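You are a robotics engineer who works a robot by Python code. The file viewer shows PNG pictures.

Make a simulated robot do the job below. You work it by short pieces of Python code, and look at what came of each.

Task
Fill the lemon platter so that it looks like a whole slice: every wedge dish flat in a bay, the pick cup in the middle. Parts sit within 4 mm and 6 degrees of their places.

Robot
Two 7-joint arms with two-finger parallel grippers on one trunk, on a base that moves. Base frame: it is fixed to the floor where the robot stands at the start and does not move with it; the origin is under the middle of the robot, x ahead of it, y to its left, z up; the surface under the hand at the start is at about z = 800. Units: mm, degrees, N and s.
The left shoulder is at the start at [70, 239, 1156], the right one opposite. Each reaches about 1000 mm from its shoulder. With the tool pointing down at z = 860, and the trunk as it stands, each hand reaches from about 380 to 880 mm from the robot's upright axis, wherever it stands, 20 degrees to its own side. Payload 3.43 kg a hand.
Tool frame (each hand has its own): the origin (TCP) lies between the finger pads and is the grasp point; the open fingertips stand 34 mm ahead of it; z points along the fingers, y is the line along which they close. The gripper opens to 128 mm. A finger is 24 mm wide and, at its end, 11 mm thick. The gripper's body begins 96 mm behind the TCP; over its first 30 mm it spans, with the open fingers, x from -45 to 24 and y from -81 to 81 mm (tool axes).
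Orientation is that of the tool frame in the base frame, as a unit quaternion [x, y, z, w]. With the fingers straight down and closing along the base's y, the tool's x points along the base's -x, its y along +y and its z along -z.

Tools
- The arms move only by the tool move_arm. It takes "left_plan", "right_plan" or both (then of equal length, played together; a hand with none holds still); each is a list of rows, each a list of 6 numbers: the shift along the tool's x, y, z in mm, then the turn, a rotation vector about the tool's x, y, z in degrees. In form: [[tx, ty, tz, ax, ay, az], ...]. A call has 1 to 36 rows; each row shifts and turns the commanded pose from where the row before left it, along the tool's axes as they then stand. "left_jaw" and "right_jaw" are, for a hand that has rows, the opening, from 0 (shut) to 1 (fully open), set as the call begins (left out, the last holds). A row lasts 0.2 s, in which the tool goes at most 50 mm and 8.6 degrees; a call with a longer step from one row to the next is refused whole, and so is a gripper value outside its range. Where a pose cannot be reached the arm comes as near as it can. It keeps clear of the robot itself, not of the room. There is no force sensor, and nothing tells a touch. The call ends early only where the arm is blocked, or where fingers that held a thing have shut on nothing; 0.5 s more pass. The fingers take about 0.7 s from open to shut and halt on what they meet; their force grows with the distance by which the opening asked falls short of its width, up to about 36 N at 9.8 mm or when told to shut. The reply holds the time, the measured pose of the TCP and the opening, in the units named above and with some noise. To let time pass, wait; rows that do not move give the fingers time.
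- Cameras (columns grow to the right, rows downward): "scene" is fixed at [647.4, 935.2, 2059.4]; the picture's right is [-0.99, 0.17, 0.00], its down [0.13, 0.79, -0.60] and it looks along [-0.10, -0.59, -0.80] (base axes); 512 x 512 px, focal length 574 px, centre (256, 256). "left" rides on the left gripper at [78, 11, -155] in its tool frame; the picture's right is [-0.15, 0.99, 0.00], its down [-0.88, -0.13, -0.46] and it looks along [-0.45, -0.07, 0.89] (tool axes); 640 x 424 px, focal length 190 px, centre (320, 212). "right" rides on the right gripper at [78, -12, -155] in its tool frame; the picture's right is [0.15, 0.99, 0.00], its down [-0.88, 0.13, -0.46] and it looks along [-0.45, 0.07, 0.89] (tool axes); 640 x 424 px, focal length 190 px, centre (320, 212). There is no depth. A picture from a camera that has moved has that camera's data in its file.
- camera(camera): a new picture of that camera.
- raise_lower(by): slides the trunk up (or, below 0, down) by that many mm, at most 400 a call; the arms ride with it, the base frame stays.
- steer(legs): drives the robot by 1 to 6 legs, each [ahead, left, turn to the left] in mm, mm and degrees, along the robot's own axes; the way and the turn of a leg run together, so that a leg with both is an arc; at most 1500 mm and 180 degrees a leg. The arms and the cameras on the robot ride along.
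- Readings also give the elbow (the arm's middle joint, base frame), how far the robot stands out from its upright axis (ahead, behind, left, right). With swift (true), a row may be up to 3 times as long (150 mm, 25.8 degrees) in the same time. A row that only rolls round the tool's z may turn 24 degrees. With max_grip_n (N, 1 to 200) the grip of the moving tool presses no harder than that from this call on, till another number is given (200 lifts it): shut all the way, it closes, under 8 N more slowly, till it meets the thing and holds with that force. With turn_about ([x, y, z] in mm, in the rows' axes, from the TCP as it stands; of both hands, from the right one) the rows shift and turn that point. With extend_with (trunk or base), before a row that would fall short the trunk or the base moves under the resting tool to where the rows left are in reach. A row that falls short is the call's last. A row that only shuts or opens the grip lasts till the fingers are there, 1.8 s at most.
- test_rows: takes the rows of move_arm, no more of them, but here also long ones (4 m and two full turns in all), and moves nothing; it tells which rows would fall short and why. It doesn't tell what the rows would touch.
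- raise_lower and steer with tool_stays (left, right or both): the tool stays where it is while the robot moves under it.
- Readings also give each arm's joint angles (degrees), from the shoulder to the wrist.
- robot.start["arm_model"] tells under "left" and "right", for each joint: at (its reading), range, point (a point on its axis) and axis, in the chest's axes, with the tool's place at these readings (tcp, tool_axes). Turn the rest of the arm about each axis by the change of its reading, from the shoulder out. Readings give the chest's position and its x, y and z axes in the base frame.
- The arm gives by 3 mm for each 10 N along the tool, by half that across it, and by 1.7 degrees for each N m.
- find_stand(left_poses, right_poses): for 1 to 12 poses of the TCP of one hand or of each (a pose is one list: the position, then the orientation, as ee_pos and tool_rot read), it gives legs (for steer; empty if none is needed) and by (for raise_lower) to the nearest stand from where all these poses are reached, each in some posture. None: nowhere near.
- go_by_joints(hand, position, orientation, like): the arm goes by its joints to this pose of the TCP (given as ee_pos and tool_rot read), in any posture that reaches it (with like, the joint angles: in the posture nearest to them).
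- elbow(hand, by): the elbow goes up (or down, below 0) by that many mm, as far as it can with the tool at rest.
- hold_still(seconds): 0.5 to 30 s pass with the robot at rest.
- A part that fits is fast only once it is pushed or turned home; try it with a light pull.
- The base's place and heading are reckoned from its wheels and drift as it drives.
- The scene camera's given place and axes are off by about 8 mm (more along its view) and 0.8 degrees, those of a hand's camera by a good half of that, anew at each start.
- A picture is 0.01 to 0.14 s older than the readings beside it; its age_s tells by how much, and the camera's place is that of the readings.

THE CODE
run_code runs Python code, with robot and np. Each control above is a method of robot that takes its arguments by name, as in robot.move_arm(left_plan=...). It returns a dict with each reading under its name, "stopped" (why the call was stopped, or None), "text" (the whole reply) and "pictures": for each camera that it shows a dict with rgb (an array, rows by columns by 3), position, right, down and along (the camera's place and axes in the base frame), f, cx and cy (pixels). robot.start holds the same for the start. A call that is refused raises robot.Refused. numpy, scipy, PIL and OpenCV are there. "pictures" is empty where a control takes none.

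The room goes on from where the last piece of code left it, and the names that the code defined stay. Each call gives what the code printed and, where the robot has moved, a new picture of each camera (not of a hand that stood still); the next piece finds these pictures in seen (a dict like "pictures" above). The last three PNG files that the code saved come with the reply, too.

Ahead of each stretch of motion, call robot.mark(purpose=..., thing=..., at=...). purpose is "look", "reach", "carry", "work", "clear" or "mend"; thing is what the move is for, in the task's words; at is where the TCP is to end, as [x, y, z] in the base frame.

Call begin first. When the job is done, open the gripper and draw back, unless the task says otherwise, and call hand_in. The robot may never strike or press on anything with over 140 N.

Request:
begin()

```text
The code runs in /workdir/runs/start0.
clock: 0.0
left_ee_pos: [496.5, 157.3, 1084.5]
left_tool_rot: [-0.001, 1.0, 0.0, 0.0]
left_finger_gap: 128.1
left_joint angles: [90.0, 34.0, -61.5, 117.1, -76.3, 115.1, -94.0]
left_elbow: [441.1, 452.8, 1174.2]
right_ee_pos: [457.8, -249.7, 1100.2]
right_tool_rot: [0.0, 1.0, 0.0, 0.0]
right_finger_gap: 128.1
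right_joint angles: [92.4, 48.3, -59.7, 124.0, -69.6, 115.1, -99.4]
right_elbow: [372.8, -540.9, 1182.8]
trunk travel left (down, up): [-636.0, 304.0]
robot x, y, heading: [1.0, -0.8, 0.0]
stands out: [549.0, 299.0, 536.0, 623.0]
chest position: [4.7, -1.2, 1156.3]
chest axes: [[1.0, 0.0, -0.004], [0.0, 1.0, 0.0004], [0.004, -0.0004, 1.0]]
at 0 s; pictures: scene, right, left
```

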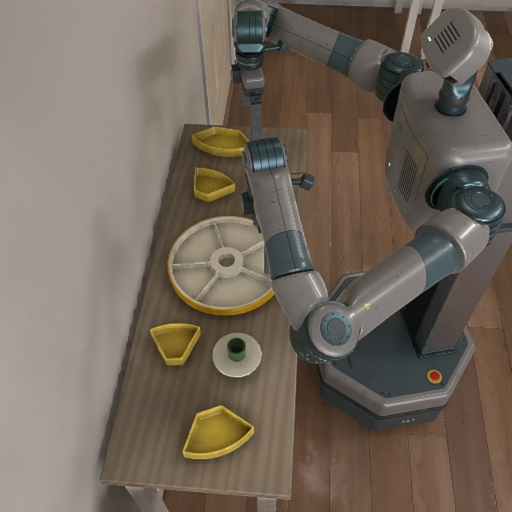

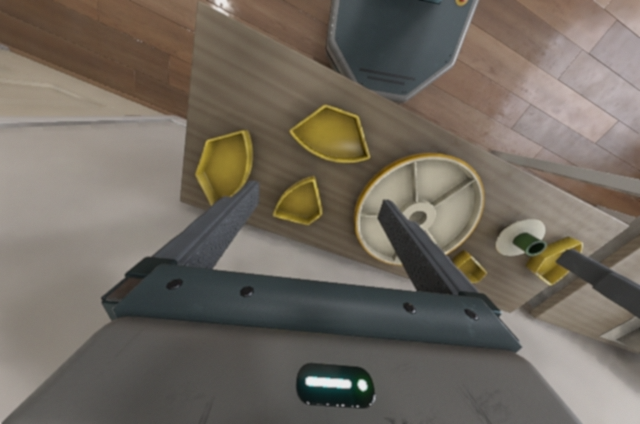

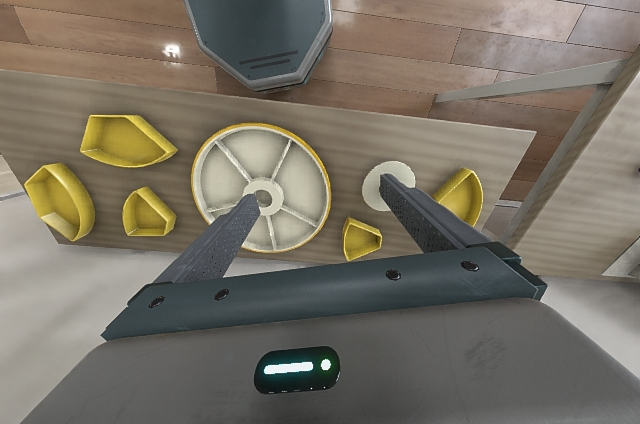

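```python
from PIL import Image
import cv2, json
print(robot.start.keys())
P0=robot.start['pictures']
for k,p in P0.items():
    print(k,{a:(b if a!='rgb' else b.shape) for a,b in p.items()})
print(robot.start['arm_model'])
def up(p,name,box=None,s=3):
    im=Image.fromarray(p['rgb'] if isinstance(p,dict) else p)
    if box: im=im.crop(box)
    im=im.resize((int(im.width*s),int(im.height*s)),Image.BICUBIC); im.save(name)
up(P0['scene'],'a.png',(90,110,330,510),4)
up(P0['left'],'b.png',(0,80,520,290),3.5)
up(P0['right'],'c.png',(170,80,600,300),4)
```

```text
dict_keys(['stopped', 'text', 'clock', 'left_ee_pos', 'left_tool_rot', 'left_finger_gap', 'left_joint angles', 'left_elbow', 'right_ee_pos', 'right_tool_rot', 'right_finger_gap', 'right_joint angles', 'right_elbow', 'trunk travel left (down, up)', 'robot x, y, heading', 'stands out', 'chest position', 'chest axes', 'pictures', 'arm_model'])
scene {'position': array([ 647.4,  935.2, 2059.4]), 'right': array([-0.9858,  0.1677,  0.    ]), 'down': array([ 0.1345,  0.7912, -0.5966]), 'along': array([-0.1   , -0.5882, -0.8025]), 'f': 574.2, 'cx': 256.0, 'cy': 256.0, 'age_s': 0.058, 'rgb': (512, 512, 3)}
right {'position': array([ 381.4, -262.4, 1255.8]), 'right': array([-0.1463,  0.9892,  0.0012]), 'down': array([0.8806, 0.1296, 0.4559]), 'along': array([ 0.4507,  0.0678, -0.89  ]), 'f': 189.7, 'cx': 320.0, 'cy': 212.0, 'age_s': 0.029, 'rgb': (424, 640, 3)}
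left {'position': array([ 420.6,  167.8, 1237.5]), 'right': array([1.458e-01, 9.893e-01, 8.000e-04]), 'down': array([ 0.8814, -0.1303,  0.454 ]), 'along': array([ 0.4493, -0.0655, -0.8911]), 'f': 189.7, 'cx': 320.0, 'cy': 212.0, 'age_s': 0.034, 'rgb': (424, 640, 3)}
{'left': {'at': [89.98, 34.04, -61.48, 117.06, -76.31, 115.15, -93.96], 'range': [[-66.0, 170.0], [-23.0, 147.0], [-147.0, 147.0], [2.0, 144.0], [-164.0, 164.0], [-115.0, 115.0], [-172.0, 172.0]], 'point': [[65.4, 163.8, 0.6], [65.4, 239.9, 0.5], [171.9, 311.8, 0.9], [436.4, 455.9, 17.4], [474.2, 364.2, 70.5], [487.8, 157.5, 167.9], [488.1, 157.5, 112.9]], 'axis': [[0.0, -1.0, 0.0004], [-0.0037, 0.0004, 1.0], [-0.8287, -0.5597, -0.0028], [0.2705, -0.396, -0.8775], [-0.0594, 0.9029, -0.4258], [0.9976, 0.0689, 0.0068], [-0.0068, 0.0005, 1.0]], 'slides': [False, False, False, False, False, False, False], 'tcp': [489.4, 157.4, -68.1], 'tool_axes': [[-1.0, 0.0001, -0.0068], [0.0001, 1.0, -0.0005], [0.0068, -0.0005, -1.0]]}, 'right': {'at': [92.36, 48.3, -59.71, 123.95, -69.55, 115.11, -99.35], 'range': [[-66.0, 170.0], [-23.0, 147.0], [-147.0, 147.0], [2.0, 144.0], [-164.0, 164.0], [-115.0, 115.0], [-172.0, 172.0]], 'point': [[65.4, -162.8, 0.7], [65.4, -239.0, 0.7], [150.8, -334.9, 4.6], [370.3, -540.1, 31.1], [415.2, -453.6, 87.4], [448.2, -249.0, 184.7], [448.6, -249.0, 129.7]], 'axis': [[0.0, -1.0, 0.0004], [0.0452, -0.0004, -0.999], [0.6645, -0.7467, 0.0304], [-0.4153, -0.3352, 0.8457], [0.1442, 0.8937, 0.425], [-0.9867, 0.1625, -0.007], [0.007, -0.0005, -1.0]], 'slides': [False, False, False, False, False, False, False], 'tcp': [449.8, -249.1, -51.3], 'tool_axes': [[-1.0, 0.0, -0.007], [0.0, 1.0, -0.0005], [0.007, -0.0005, -1.0]]}}
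at 0 s; pictures: a.png, b.png, c.png
```

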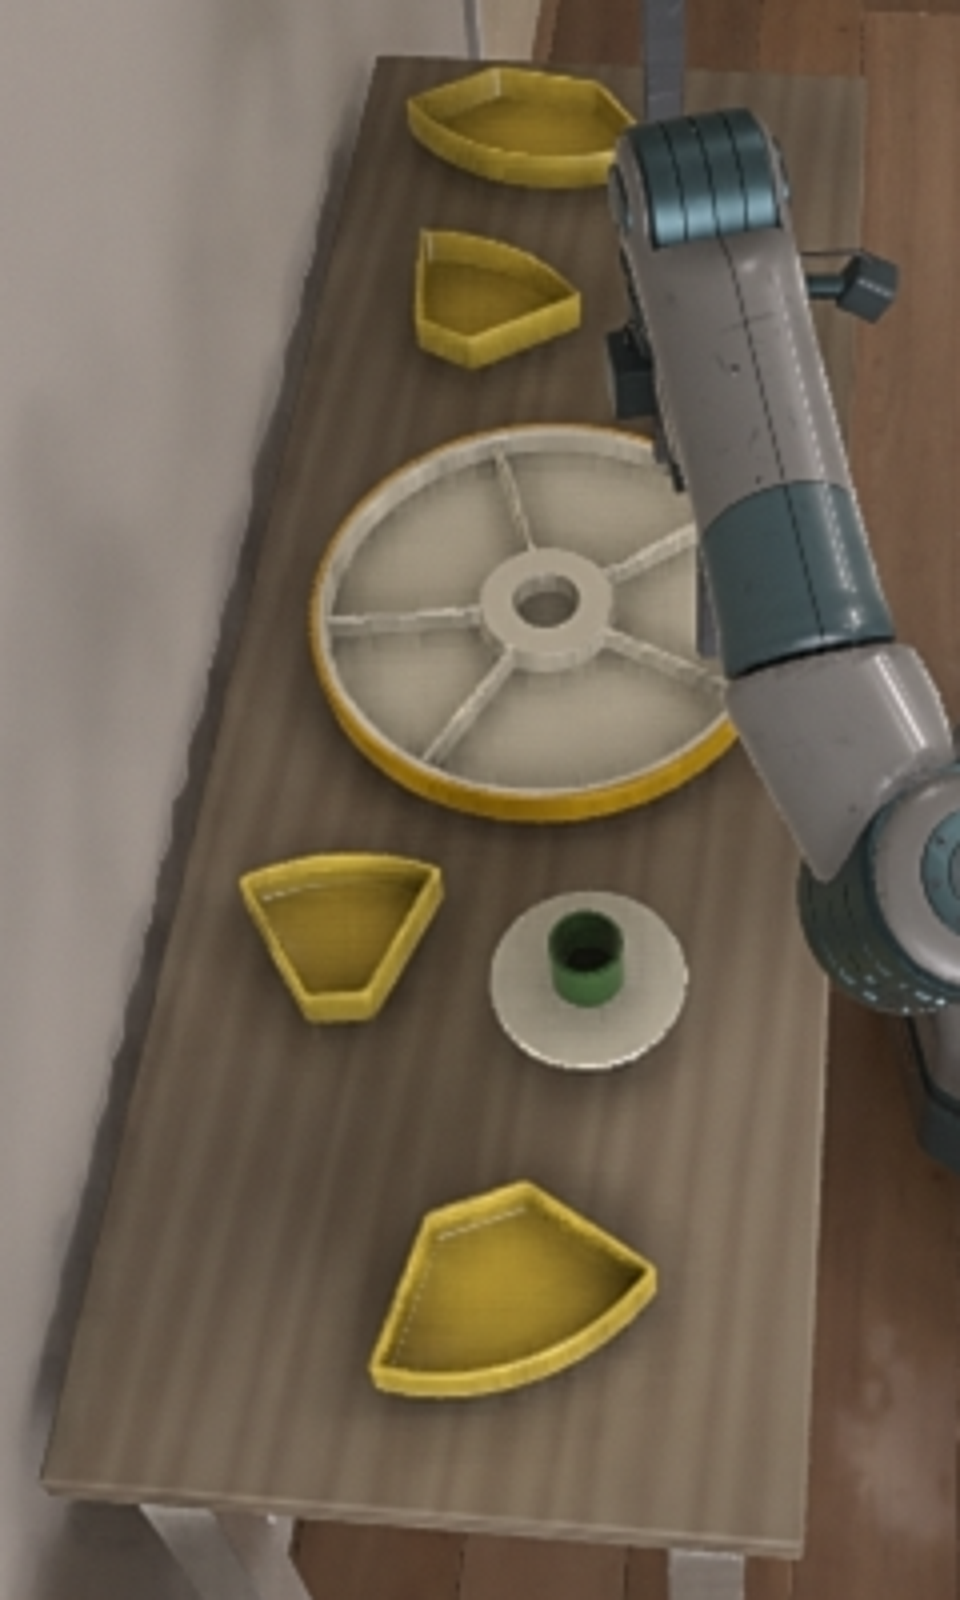

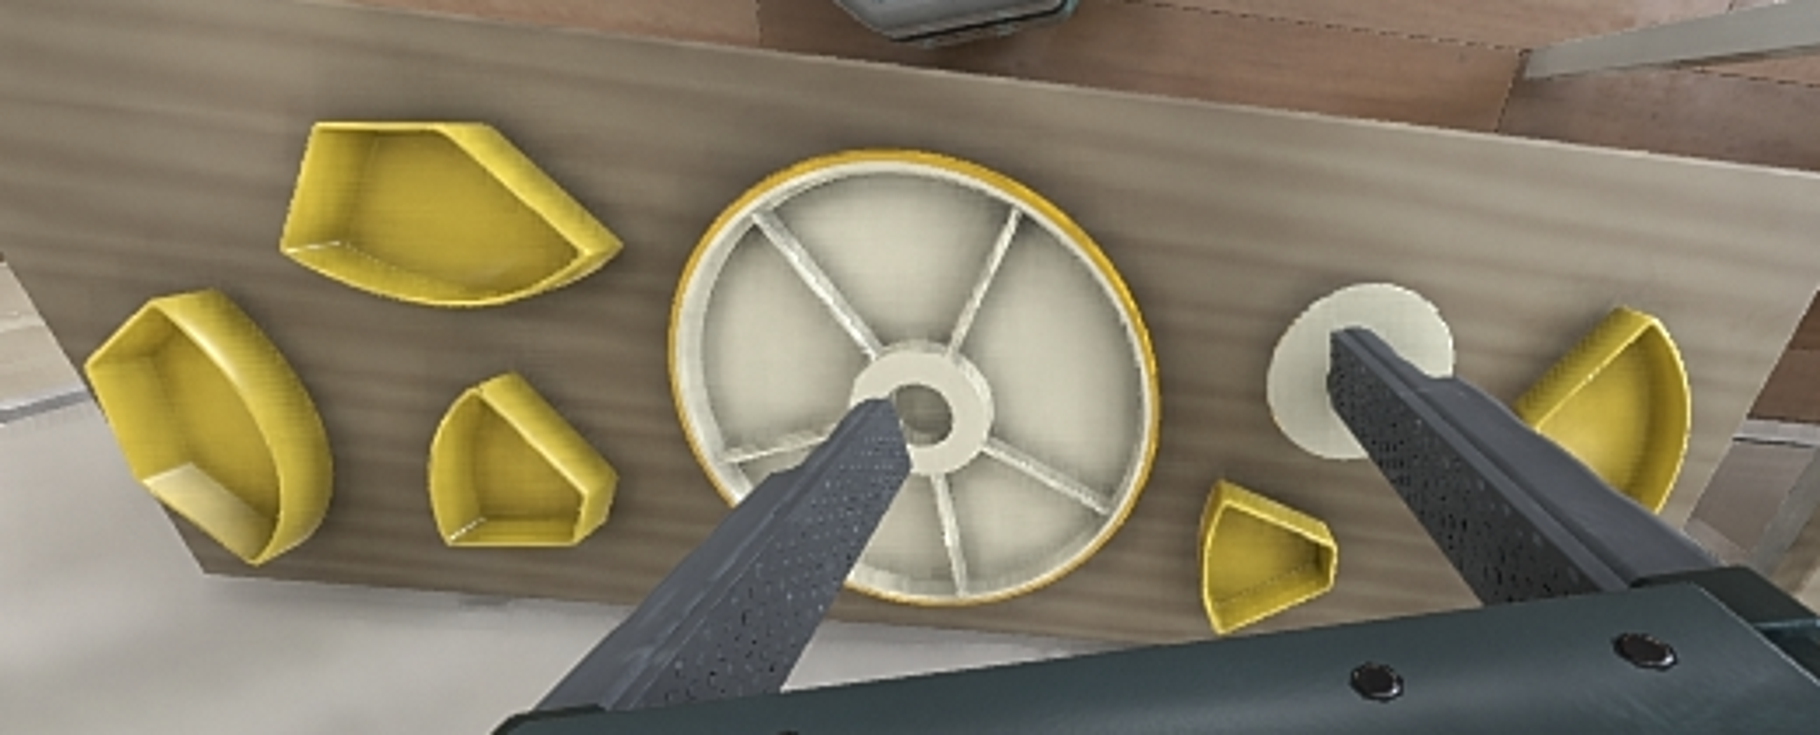

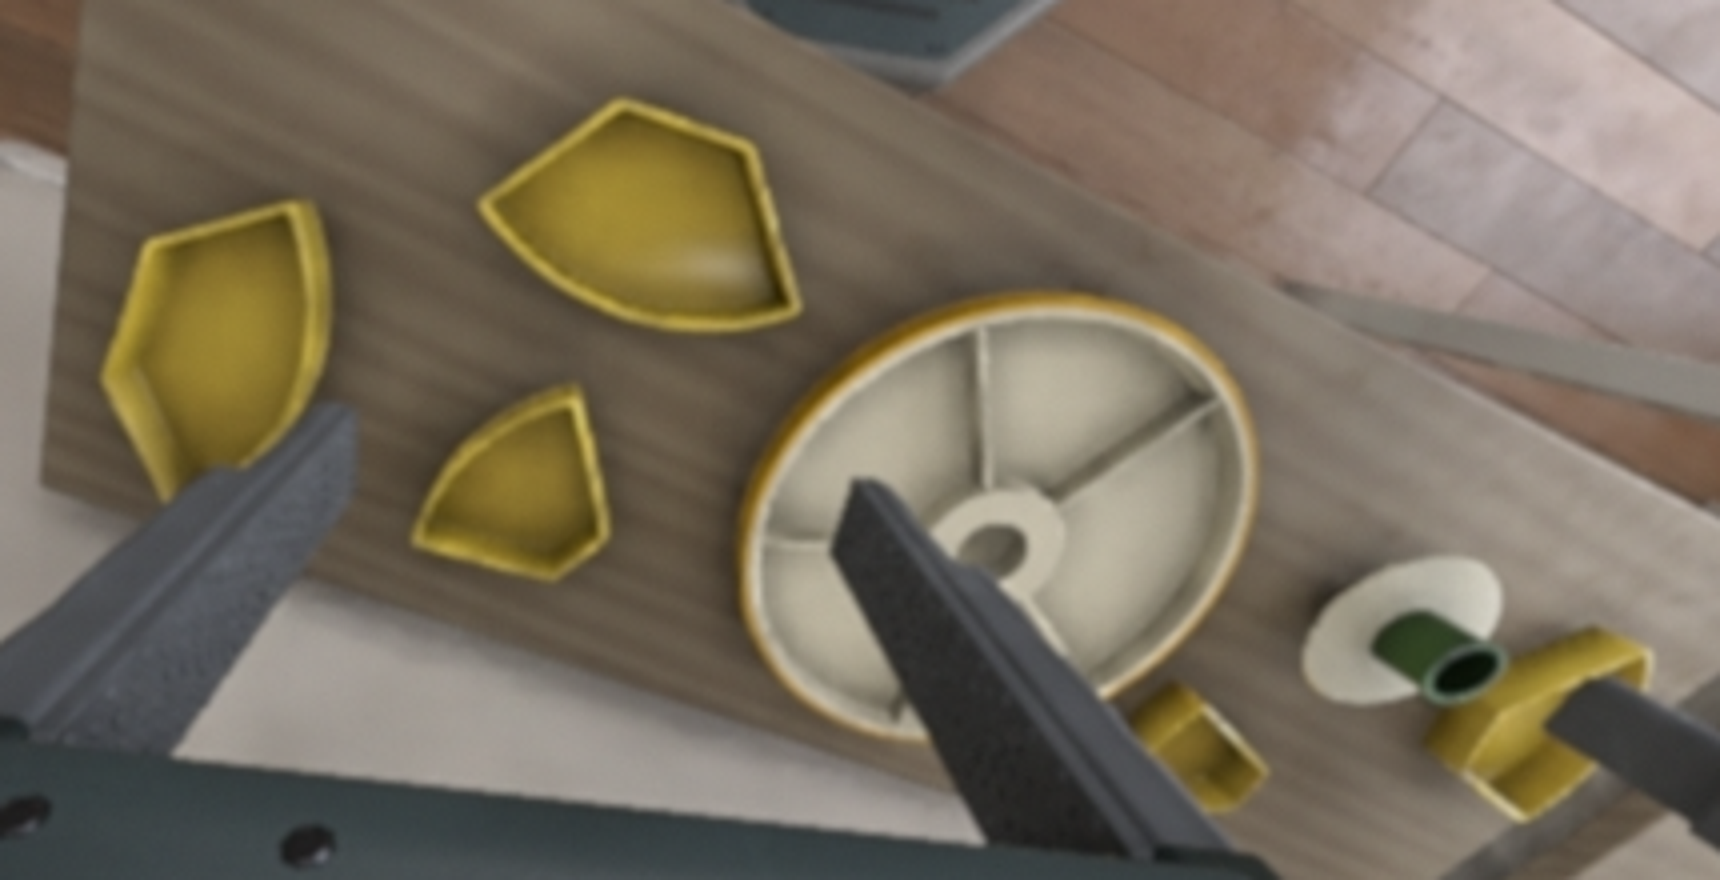

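```python
from scipy.spatial.transform import Rotation as Rot
from scipy.optimize import least_squares
def snap(cam,n=4):
    ps=[];rs=[]
    for i in range(n):
        r=robot.camera(camera=cam); ps.append(r['pictures'][cam]); rs.append(r)
    p=dict(ps[0])
    p['rgb']=np.mean([q['rgb'].astype(float) for q in ps],0).round().astype(np.uint8)
    for k in ('position','right','down','along'): p[k]=np.mean([q[k] for q in ps],0)
    p['cam']=cam; p['r']=rs[-1]; p['all']=ps
    return p
S0={c:snap(c,6) for c in ('scene','left','right')}
print(S0['left']['r']['text'])
for c in S0: print(c,[q['position'] for q in S0[c]['all']])
def proj(p,X):
    d=np.asarray(X,float)-p['position']
    z=d@p['along']
    return np.stack([p['cx']+p['f']*(d@p['right'])/z,p['cy']+p['f']*(d@p['down'])/z],-1)
def ray(p,uv):
    uv=np.asarray(uv,float)
    d=p['along']+((uv[...,0:1]-p['cx'])*p['right']+(uv[...,1:2]-p['cy'])*p['down'])/p['f']
    return d/np.linalg.norm(d,axis=-1,keepdims=True)
def onz(p,uv,z):
    d=ray(p,uv); t=(z-p['position'][2])/d[...,2:3]
    return p['position']+t*d
def ortho(p,z,xr=(350,900),yr=(-600,600),s=1.5):
    xs=np.arange(xr[1],xr[0],-1/s); ys=np.arange(yr[1],yr[0],-1/s)
    X,Y=np.meshgrid(xs,ys,indexing='ij')
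    uv=proj(p,np.stack([X,Y,np.full_like(X,z)],-1)).astype(np.float32)-0.5
    im=cv2.remap(p['rgb'],uv[...,0],uv[...,1],cv2.INTER_CUBIC)
    for x in range(int(np.ceil(xr[0]/100)*100),xr[1],100):
        r=int((xr[1]-x)*s); im[r,::4]=(0,0,255); cv2.putText(im,str(x),(0,r),0,0.5,(255,0,0),1)
    for y in range(int(np.floor(yr[0]/100)*100+100),yr[1],100):
        r=int((yr[1]-y)*s); im[::4,r]=(0,0,255); cv2.putText(im,str(y),(r,14),0,0.5,(255,0,0),1)
    return im
for c,n in zip(S0,'abc'): Image.fromarray(ortho(S0[c],830)).save(n+'.png')
```

```text
taken
scene [array([ 647.4,  935.2, 2059.4]), array([ 647.4,  935.2, 2059.4]), array([ 647.4,  935.2, 2059.4]), array([ 647.4,  935.2, 2059.4]), array([ 647.4,  935.2, 2059.4]), array([ 647.4,  935.2, 2059.4])]
left [array([ 420.6,  167.8, 1237.5]), array([ 420.6,  167.8, 1237.5]), array([ 420.6,  167.8, 1237.5]), array([ 420.6,  167.8, 1237.5]), array([ 420.6,  167.8, 1237.5]), array([ 420.6,  167.8, 1237.5])]
right [array([ 381.4, -262.4, 1255.8]), array([ 381.4, -262.4, 1255.8]), array([ 381.4, -262.4, 1255.8]), array([ 381.4, -262.4, 1255.8]), array([ 381.4, -262.4, 1255.8]), array([ 381.4, -262.4, 1255.8])]
at 0 s; pictures: a.png, b.png, c.png
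```

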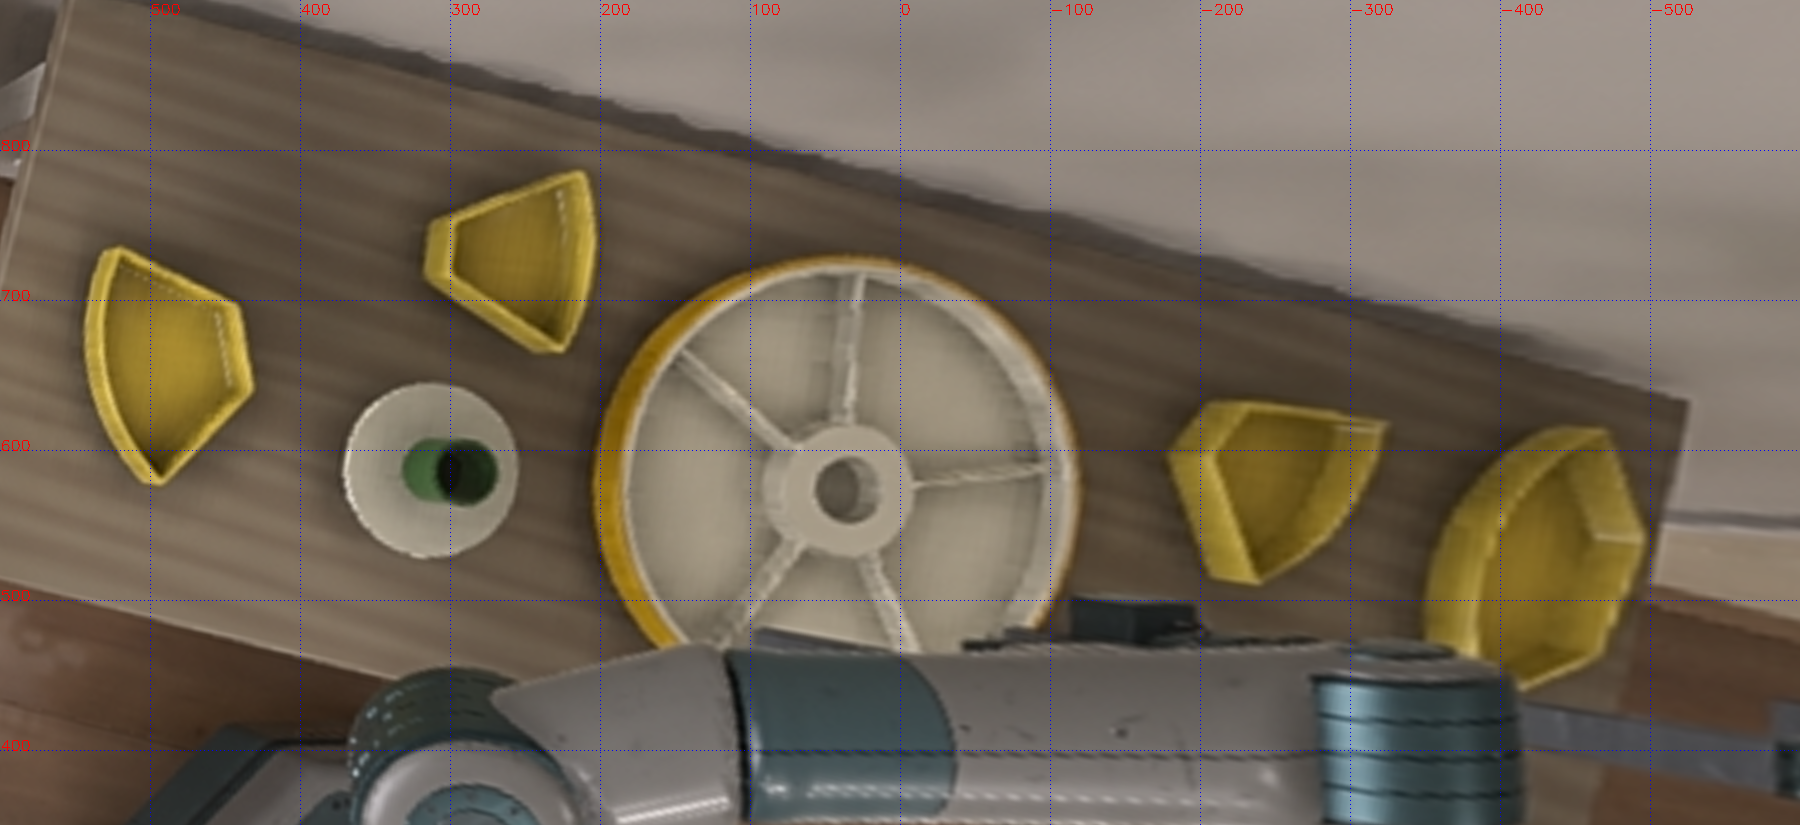

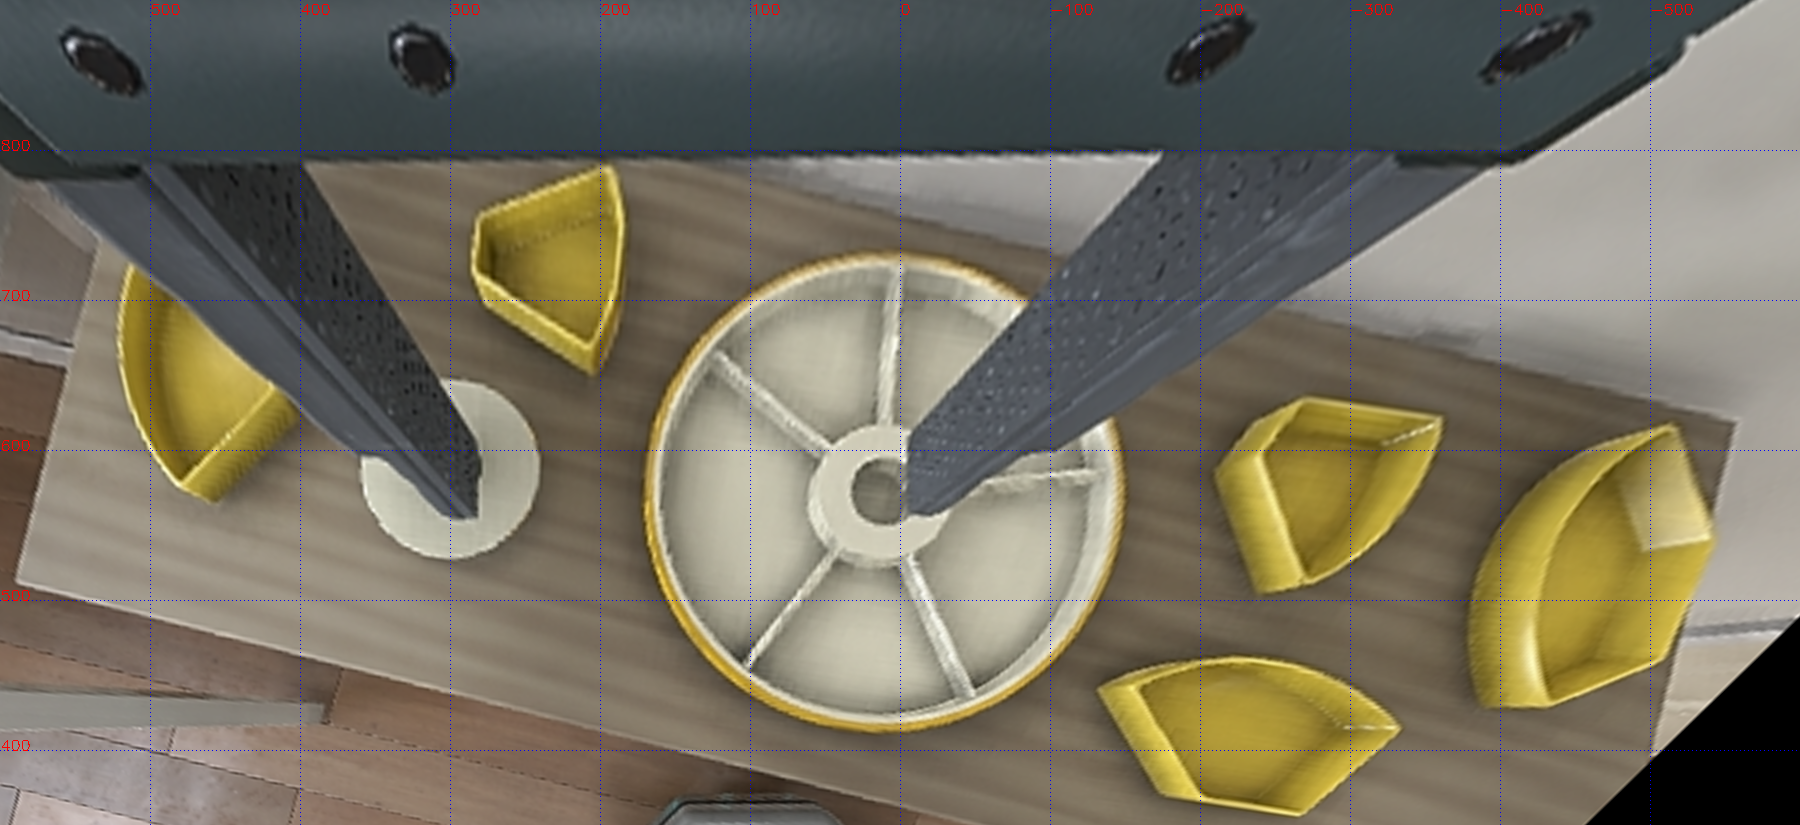

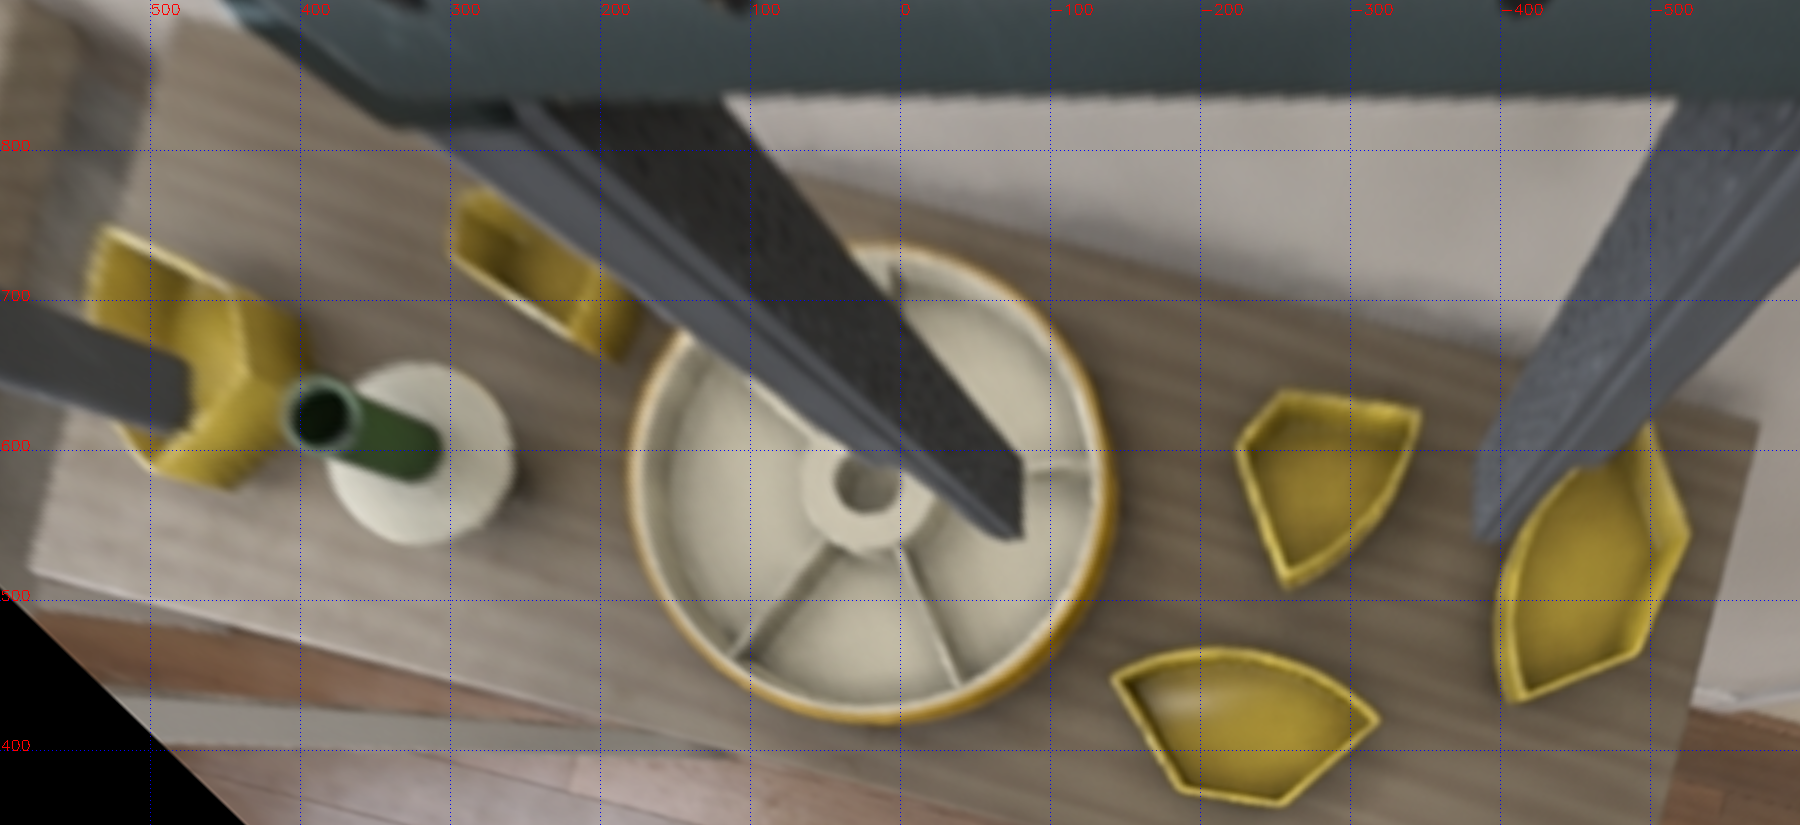

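```python
def crop(p,box,s=8,grid=10):
    im=Image.fromarray(p['rgb']).crop(box); im=np.array(im.resize((im.width*s,im.height*s),Image.BICUBIC))
    if grid:
        for x in range((box[0]//grid+1)*grid,box[2],grid):
            X=(x-box[0])*s; im[:8,X]=(255,0,0); cv2.putText(im,str(x),(X-12,20),0,0.4,(255,0,0),1)
            for y in range((box[1]//grid+1)*grid,box[3],grid): cv2.circle(im,(X,(y-box[1])*s),1,(255,0,0),-1)
        for y in range((box[1]//grid+1)*grid,box[3],grid):
            Y=(y-box[1])*s; cv2.putText(im,str(y),(0,Y+4),0,0.4,(255,0,0),1)
    return im
def sv(im,n): Image.fromarray(im).save(n+'.png')
sv(crop(S0['scene'],(140,205,290,385),8),'a')
sv(crop(S0['left'],(180,115,400,270),8),'b')
sv(crop(S0['left'],(15,105,195,250),8),'c')
```

```text
at 0 s; pictures: a.png, b.png, c.png
```

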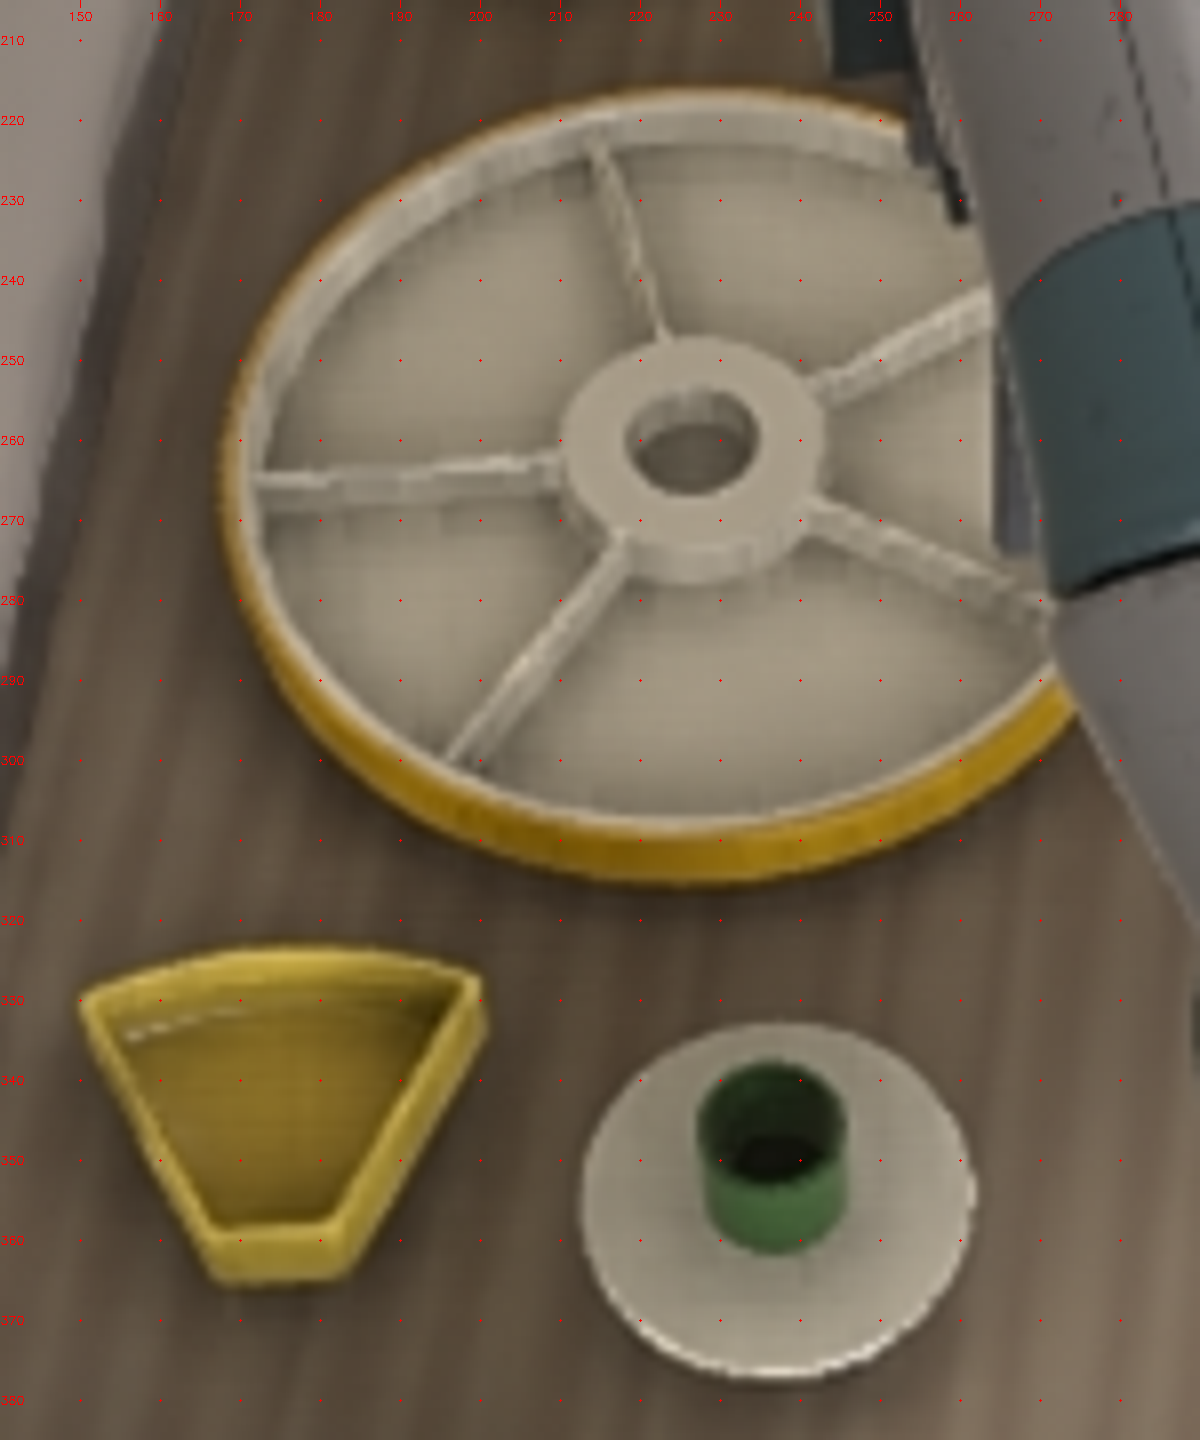

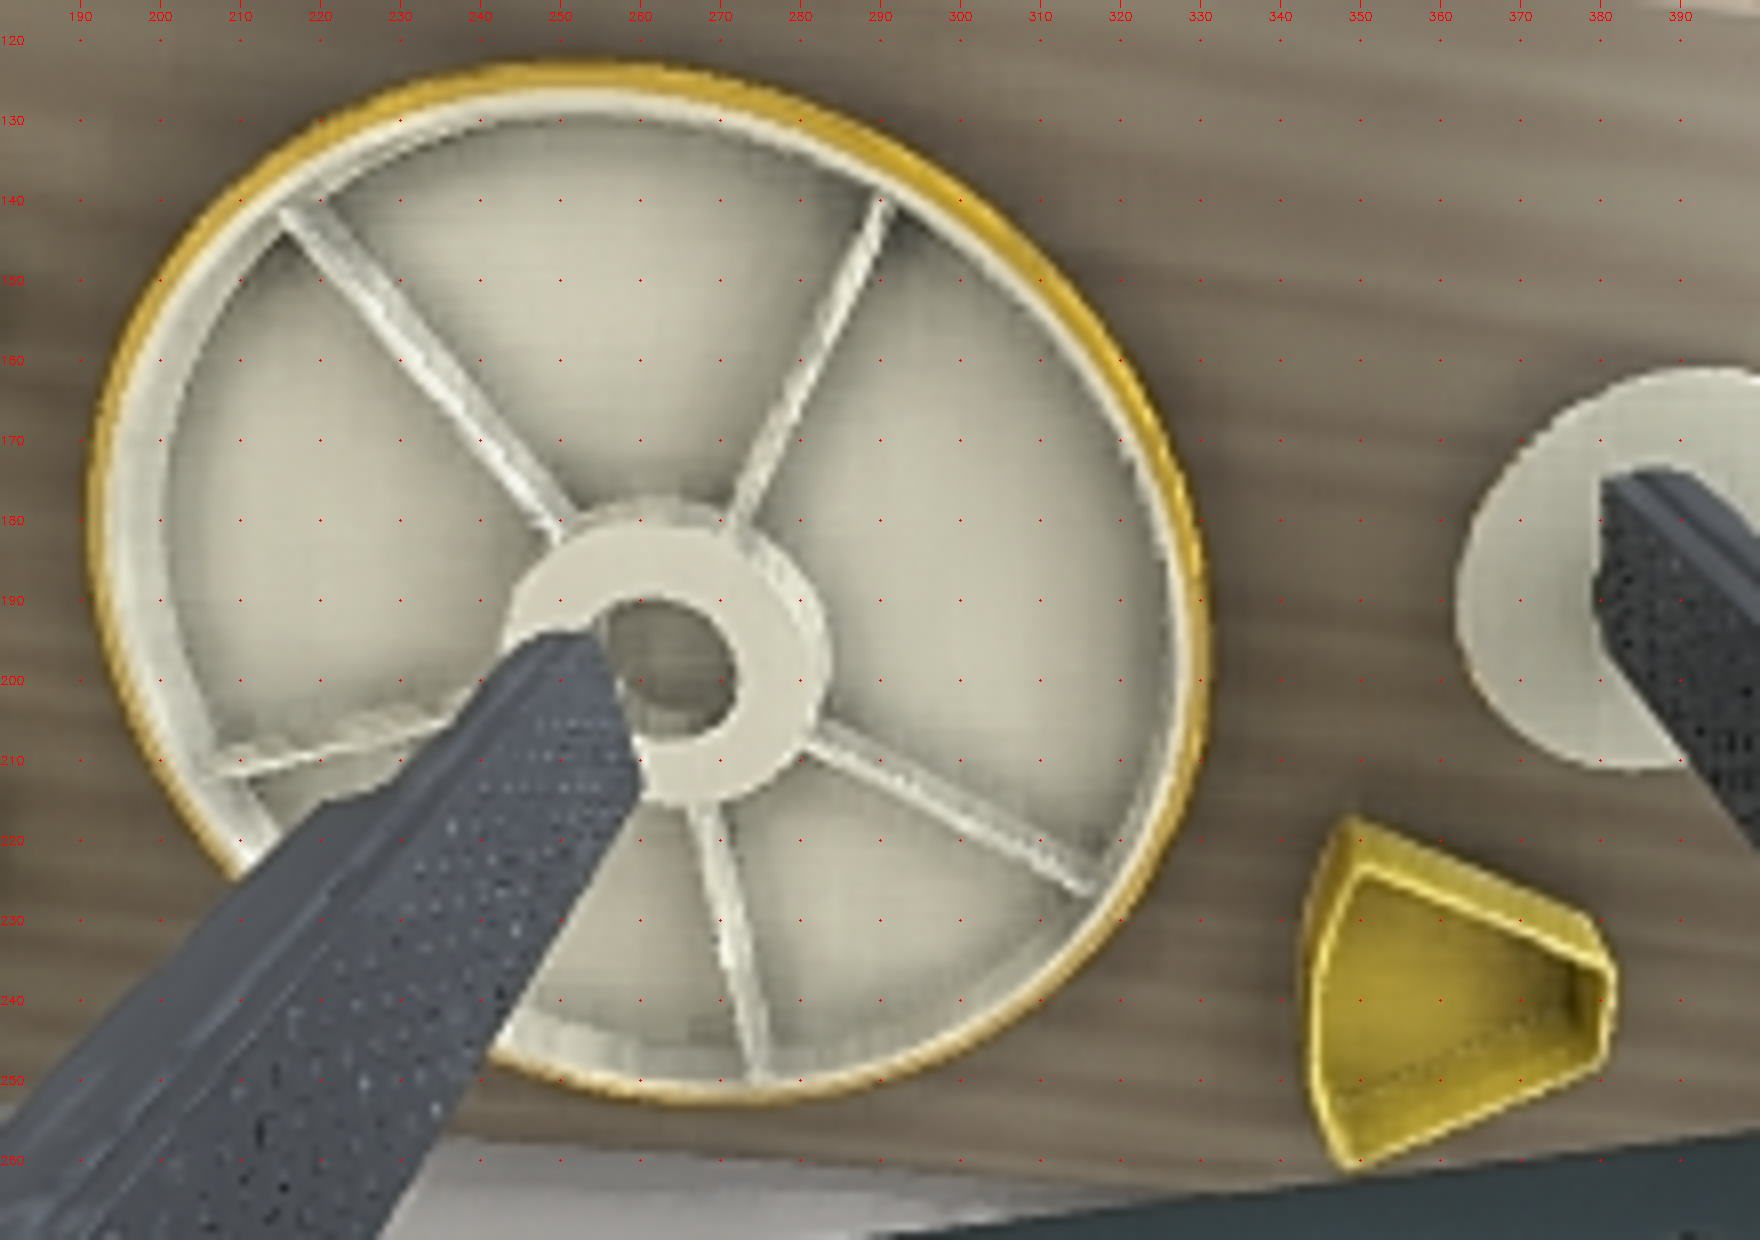

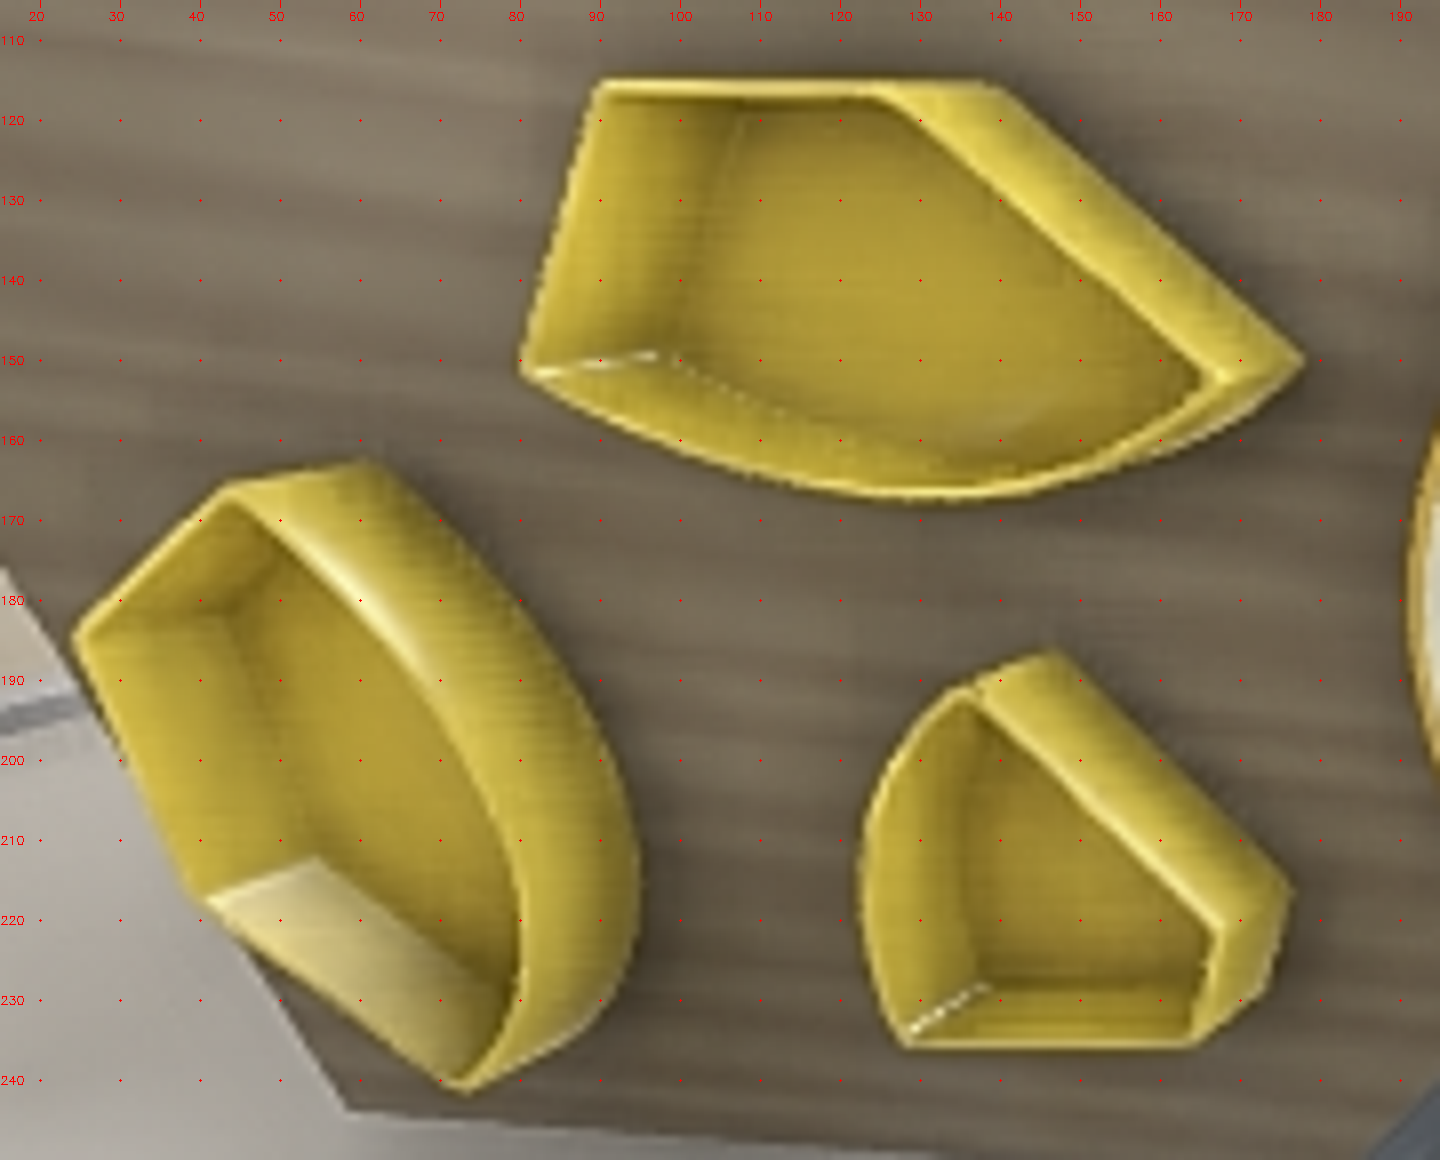

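```python
def o2uv(c,px):
    px=np.array(px,float); return proj(S0[c],[900-px[1]/1.5,600-px[0]/1.5,830])
# corners: i1,i2 inner (cw side / ccw side), o1,o2 outer ; b = bottom
obs=[]
def add(c,name,d,ort=False):
    for k,v in d.items(): obs.append((c,name,k,o2uv(c,v) if ort else np.array(v,float)))
add('left','E',dict(i1=(89.5,114.8),i2=(126,115),o1=(80,151.7),o2=(169.5,152.5),i2b=(139.5,115.3),o2b=(178.3,150)))
add('left','D',dict(o2=(43.5,165.3),o1=(73,242),i2=(24,184.5),i1=(39.5,217.7),o2b=(62,162)))
add('left','C',dict(o1=(136,190.5),o2=(128,236.3),i1=(168.5,221),i2=(164.5,236.3),o1b=(147,186),i1b=(177,216),i2b=(173,229)))
add('left','B',dict(o1=(349.5,222.3),o2=(348.5,261.3),i1=(382,236),i2=(381,247.7),o1b=(348.7,216.5),i1b=(378.5,229)))
add('scene','A',dict(o1=(120,247),i1=(238,305),i2=(254,388),o2=(160,484)),1)
add('scene','B',dict(o2=(582,171),o1=(563,351),i2=(450,215),i1=(445,277)),1)
add('scene','C',dict(i2=(1246,402),o2=(1390,424),o1=(1258,583),i1=(1208,455)),1)
add('scene','D',dict(o1=(1605,429),i1=(1647,538),i2=(1602,655)),1)
add('right','C',dict(i2=(1283,391),o2=(1422,411),o1=(1289,587),i1=(1235,447)),1)
add('right','D',dict(i1=(1692,534),i2=(1638,655),o2=(1515,702)),1)
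add('right','E',dict(o2=(1110,678),o1=(1381,720),i1=(1283,807),i2=(1180,792)),1)
add('right','A',dict(o1=(103,226),i1=(228,290)),1)
M=dict(zt=800.,H=38.,Rd=140.,g=4.)
for n,(x,y,ph,al) in dict(A=(680,380,100,36),B=(740,340,264,27),C=(640,-200,232,30),D=(480,-550,69,44),E=(320,-215,-8,41)).items():
    M.update({n+'x':x,n+'y':y,n+'p':ph,n+'a':al,n+'d':48.})
PRI={}
for c in ('scene','left','right'):
    for i in range(6):
        M[c+str(i)]=0.; PRI[c+str(i)]=(0,([5,5,10,.5,.5,.5] if c=='scene' else [3,3,4,.3,.3,.3])[i])
PRI['g']=(4,2)
def cam(p,M,vid=None):
    c=p['cam']; d=np.array([M[c+str(i)] for i in range(6)])
    if vid is not None and vid+'_0' in M: d=d+np.array([M[vid+'_'+str(i)] for i in range(6)])
    if 'R' not in p:
        R=np.stack([p['right'],p['down'],p['along']],1); U,_,Vt=np.linalg.svd(R); p['R']=U@Vt
    R=p['R']
    R2=R@Rot.from_rotvec(d[3:],degrees=True).as_matrix()
    return dict(position=p['position']+R@d[:3],right=R2[:,0],down=R2[:,1],along=R2[:,2],f=p['f']*(1+M.get(c+'f',0)),cx=p['cx'],cy=p['cy'],rgb=p['rgb'],cam=c)
def rz(a):
    a=np.radians(a); return np.array([[np.cos(a),-np.sin(a)],[np.sin(a),np.cos(a)]])
def dish_local(M,n,inset=0,na=16):
    a=np.radians(M[n+'a']); g=M['g']+inset; R=M['Rd']-inset; d=M[n+'d']+inset
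    ao=a-np.arcsin(g/R); yi=d*np.tan(a)-g/np.cos(a)
    t=np.linspace(-ao,ao,na+1)
    return np.vstack([[d,-yi],np.c_[R*np.cos(t),R*np.sin(t)],[d,yi]])
def dish_xy(M,n,inset=0,na=16):
    return dish_local(M,n,inset,na)@rz(M[n+'p']).T+[M[n+'x'],M[n+'y']]
def solve(M,keys,fun,loss='soft_l1',verbose=True):
    x0=np.array([M[k] for k in keys],float)
    def f(x):
        m=dict(M); m.update(zip(keys,x))
        r=fun(m)
        r=np.sign(r)*np.sqrt(2*np.log1p(r*r/2)) if loss=='cauchy' else np.sign(r)*np.sqrt(2*(np.sqrt(1+r*r)-1))
        return np.r_[r,[(m[k]-PRI[k][0])/PRI[k][1] for k in keys if k in PRI]]
    s=least_squares(f,x0,x_scale='jac',diff_step=None,max_nfev=40)
    m=dict(M); m.update(zip(keys,s.x))
    sd=np.sqrt(np.diag(np.linalg.pinv(s.jac.T@s.jac)))
    if verbose: print('cost',s.cost,len(s.fun),'; '.join(f'{k}={v:.2f}±{e:.2f}' for k,v,e in zip(keys,s.x,sd)))
    return m
def fpts(m):
    cs={c:cam(S0[c],m) for c in S0}; r=[]
    for c,n,k,uv in obs:
        q=dish_xy(m,n)[dict(i1=0,o1=1,o2=-2,i2=-1)[k[:2]]]
        r+=list((proj(cs[c],[*q,m['zt']+(0 if k.endswith('b') else m['H'])])-uv)/0.6)
    return np.array(r)
M=solve(M,list(M),fpts)
print(np.round(fpts(M)*.6,1))
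```

```text
cost 24.13907292422626 123 zt=803.83±4.11; H=31.00±0.83; Rd=145.41±2.47; g=3.99±1.60; Ax=676.58±3.58; Ay=374.35±4.64; Ap=99.75±0.59; Aa=35.16±0.50; Ad=48.04±3.01; Bx=740.80±3.76; By=333.70±4.07; Bp=263.77±0.56; Ba=26.50±0.46; Bd=48.19±2.92; Cx=645.02±3.57; Cy=-205.05±3.55; Cp=230.92±0.46; Ca=30.60±0.44; Cd=47.90±2.79; Dx=481.17±3.45; Dy=-551.70±5.48; Dp=66.17±0.50; Da=45.95±0.61; Dd=47.27±2.86; Ex=317.75±3.99; Ey=-216.22±2.84; Ep=-8.67±0.35; Ea=39.78±0.41; Ed=46.96±2.81; scene0=1.47±4.54; scene1=-3.50±4.57; scene2=-2.47±8.48; scene3=0.51±0.17; scene4=-0.14±0.19; scene5=0.04±0.27; left0=0.88±2.35; left1=1.12±2.45; left2=1.06±2.97; left3=-0.04±0.21; left4=0.24±0.17; left5=0.19±0.18; right0=0.19±2.68; right1=-1.03±2.51; right2=0.87±3.01; right3=0.27±0.25; right4=-0.22±0.17; right5=-0.15±0.19
[ 0.1  0.4 -0.   0.3 -0.1  0.5 -0.7 -0.1  0.3  0.   0.5 -0.   0.3 -0.
  0.2 -0.   0.1 -0.2 -0.4 -0.1 -0.3  0.  -0.6 -0.1  0.1 -0.5 -0.1  0.6
  0.2 -0.6 -0.4 -0.2 -0.1 -0.4  0.1  0.1  0.5  0.3  0.  -0.1  0.4 -0.4
 -0.3  0.2 -0.4  0.1  0.4  0.1 -0.   0.4 -0.2 -0.3  0.5 -0.   0.   0.2
 -0.3 -0.   0.2  0.1  0.8 -0.6 -0.3 -0.1 -0.5 -1.1 -0.6  0.6  0.2  0.4
  0.  -0.1 -0.6 -0.2  0.3 -0.2  0.5  0.7  0.1  0.1  0.2 -0.1  0.6  2.5
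 -0.6  0.1  0.4 -0.   0.1  0.3 -2.7  0.1 -0.2 -0.2 -0.2 -0.1  0.4 -0.5
  0.1 -0.3  0.1 -0.3 -0.7  0.3]
at 0 s; pictures: none, as the robot has not moved
```

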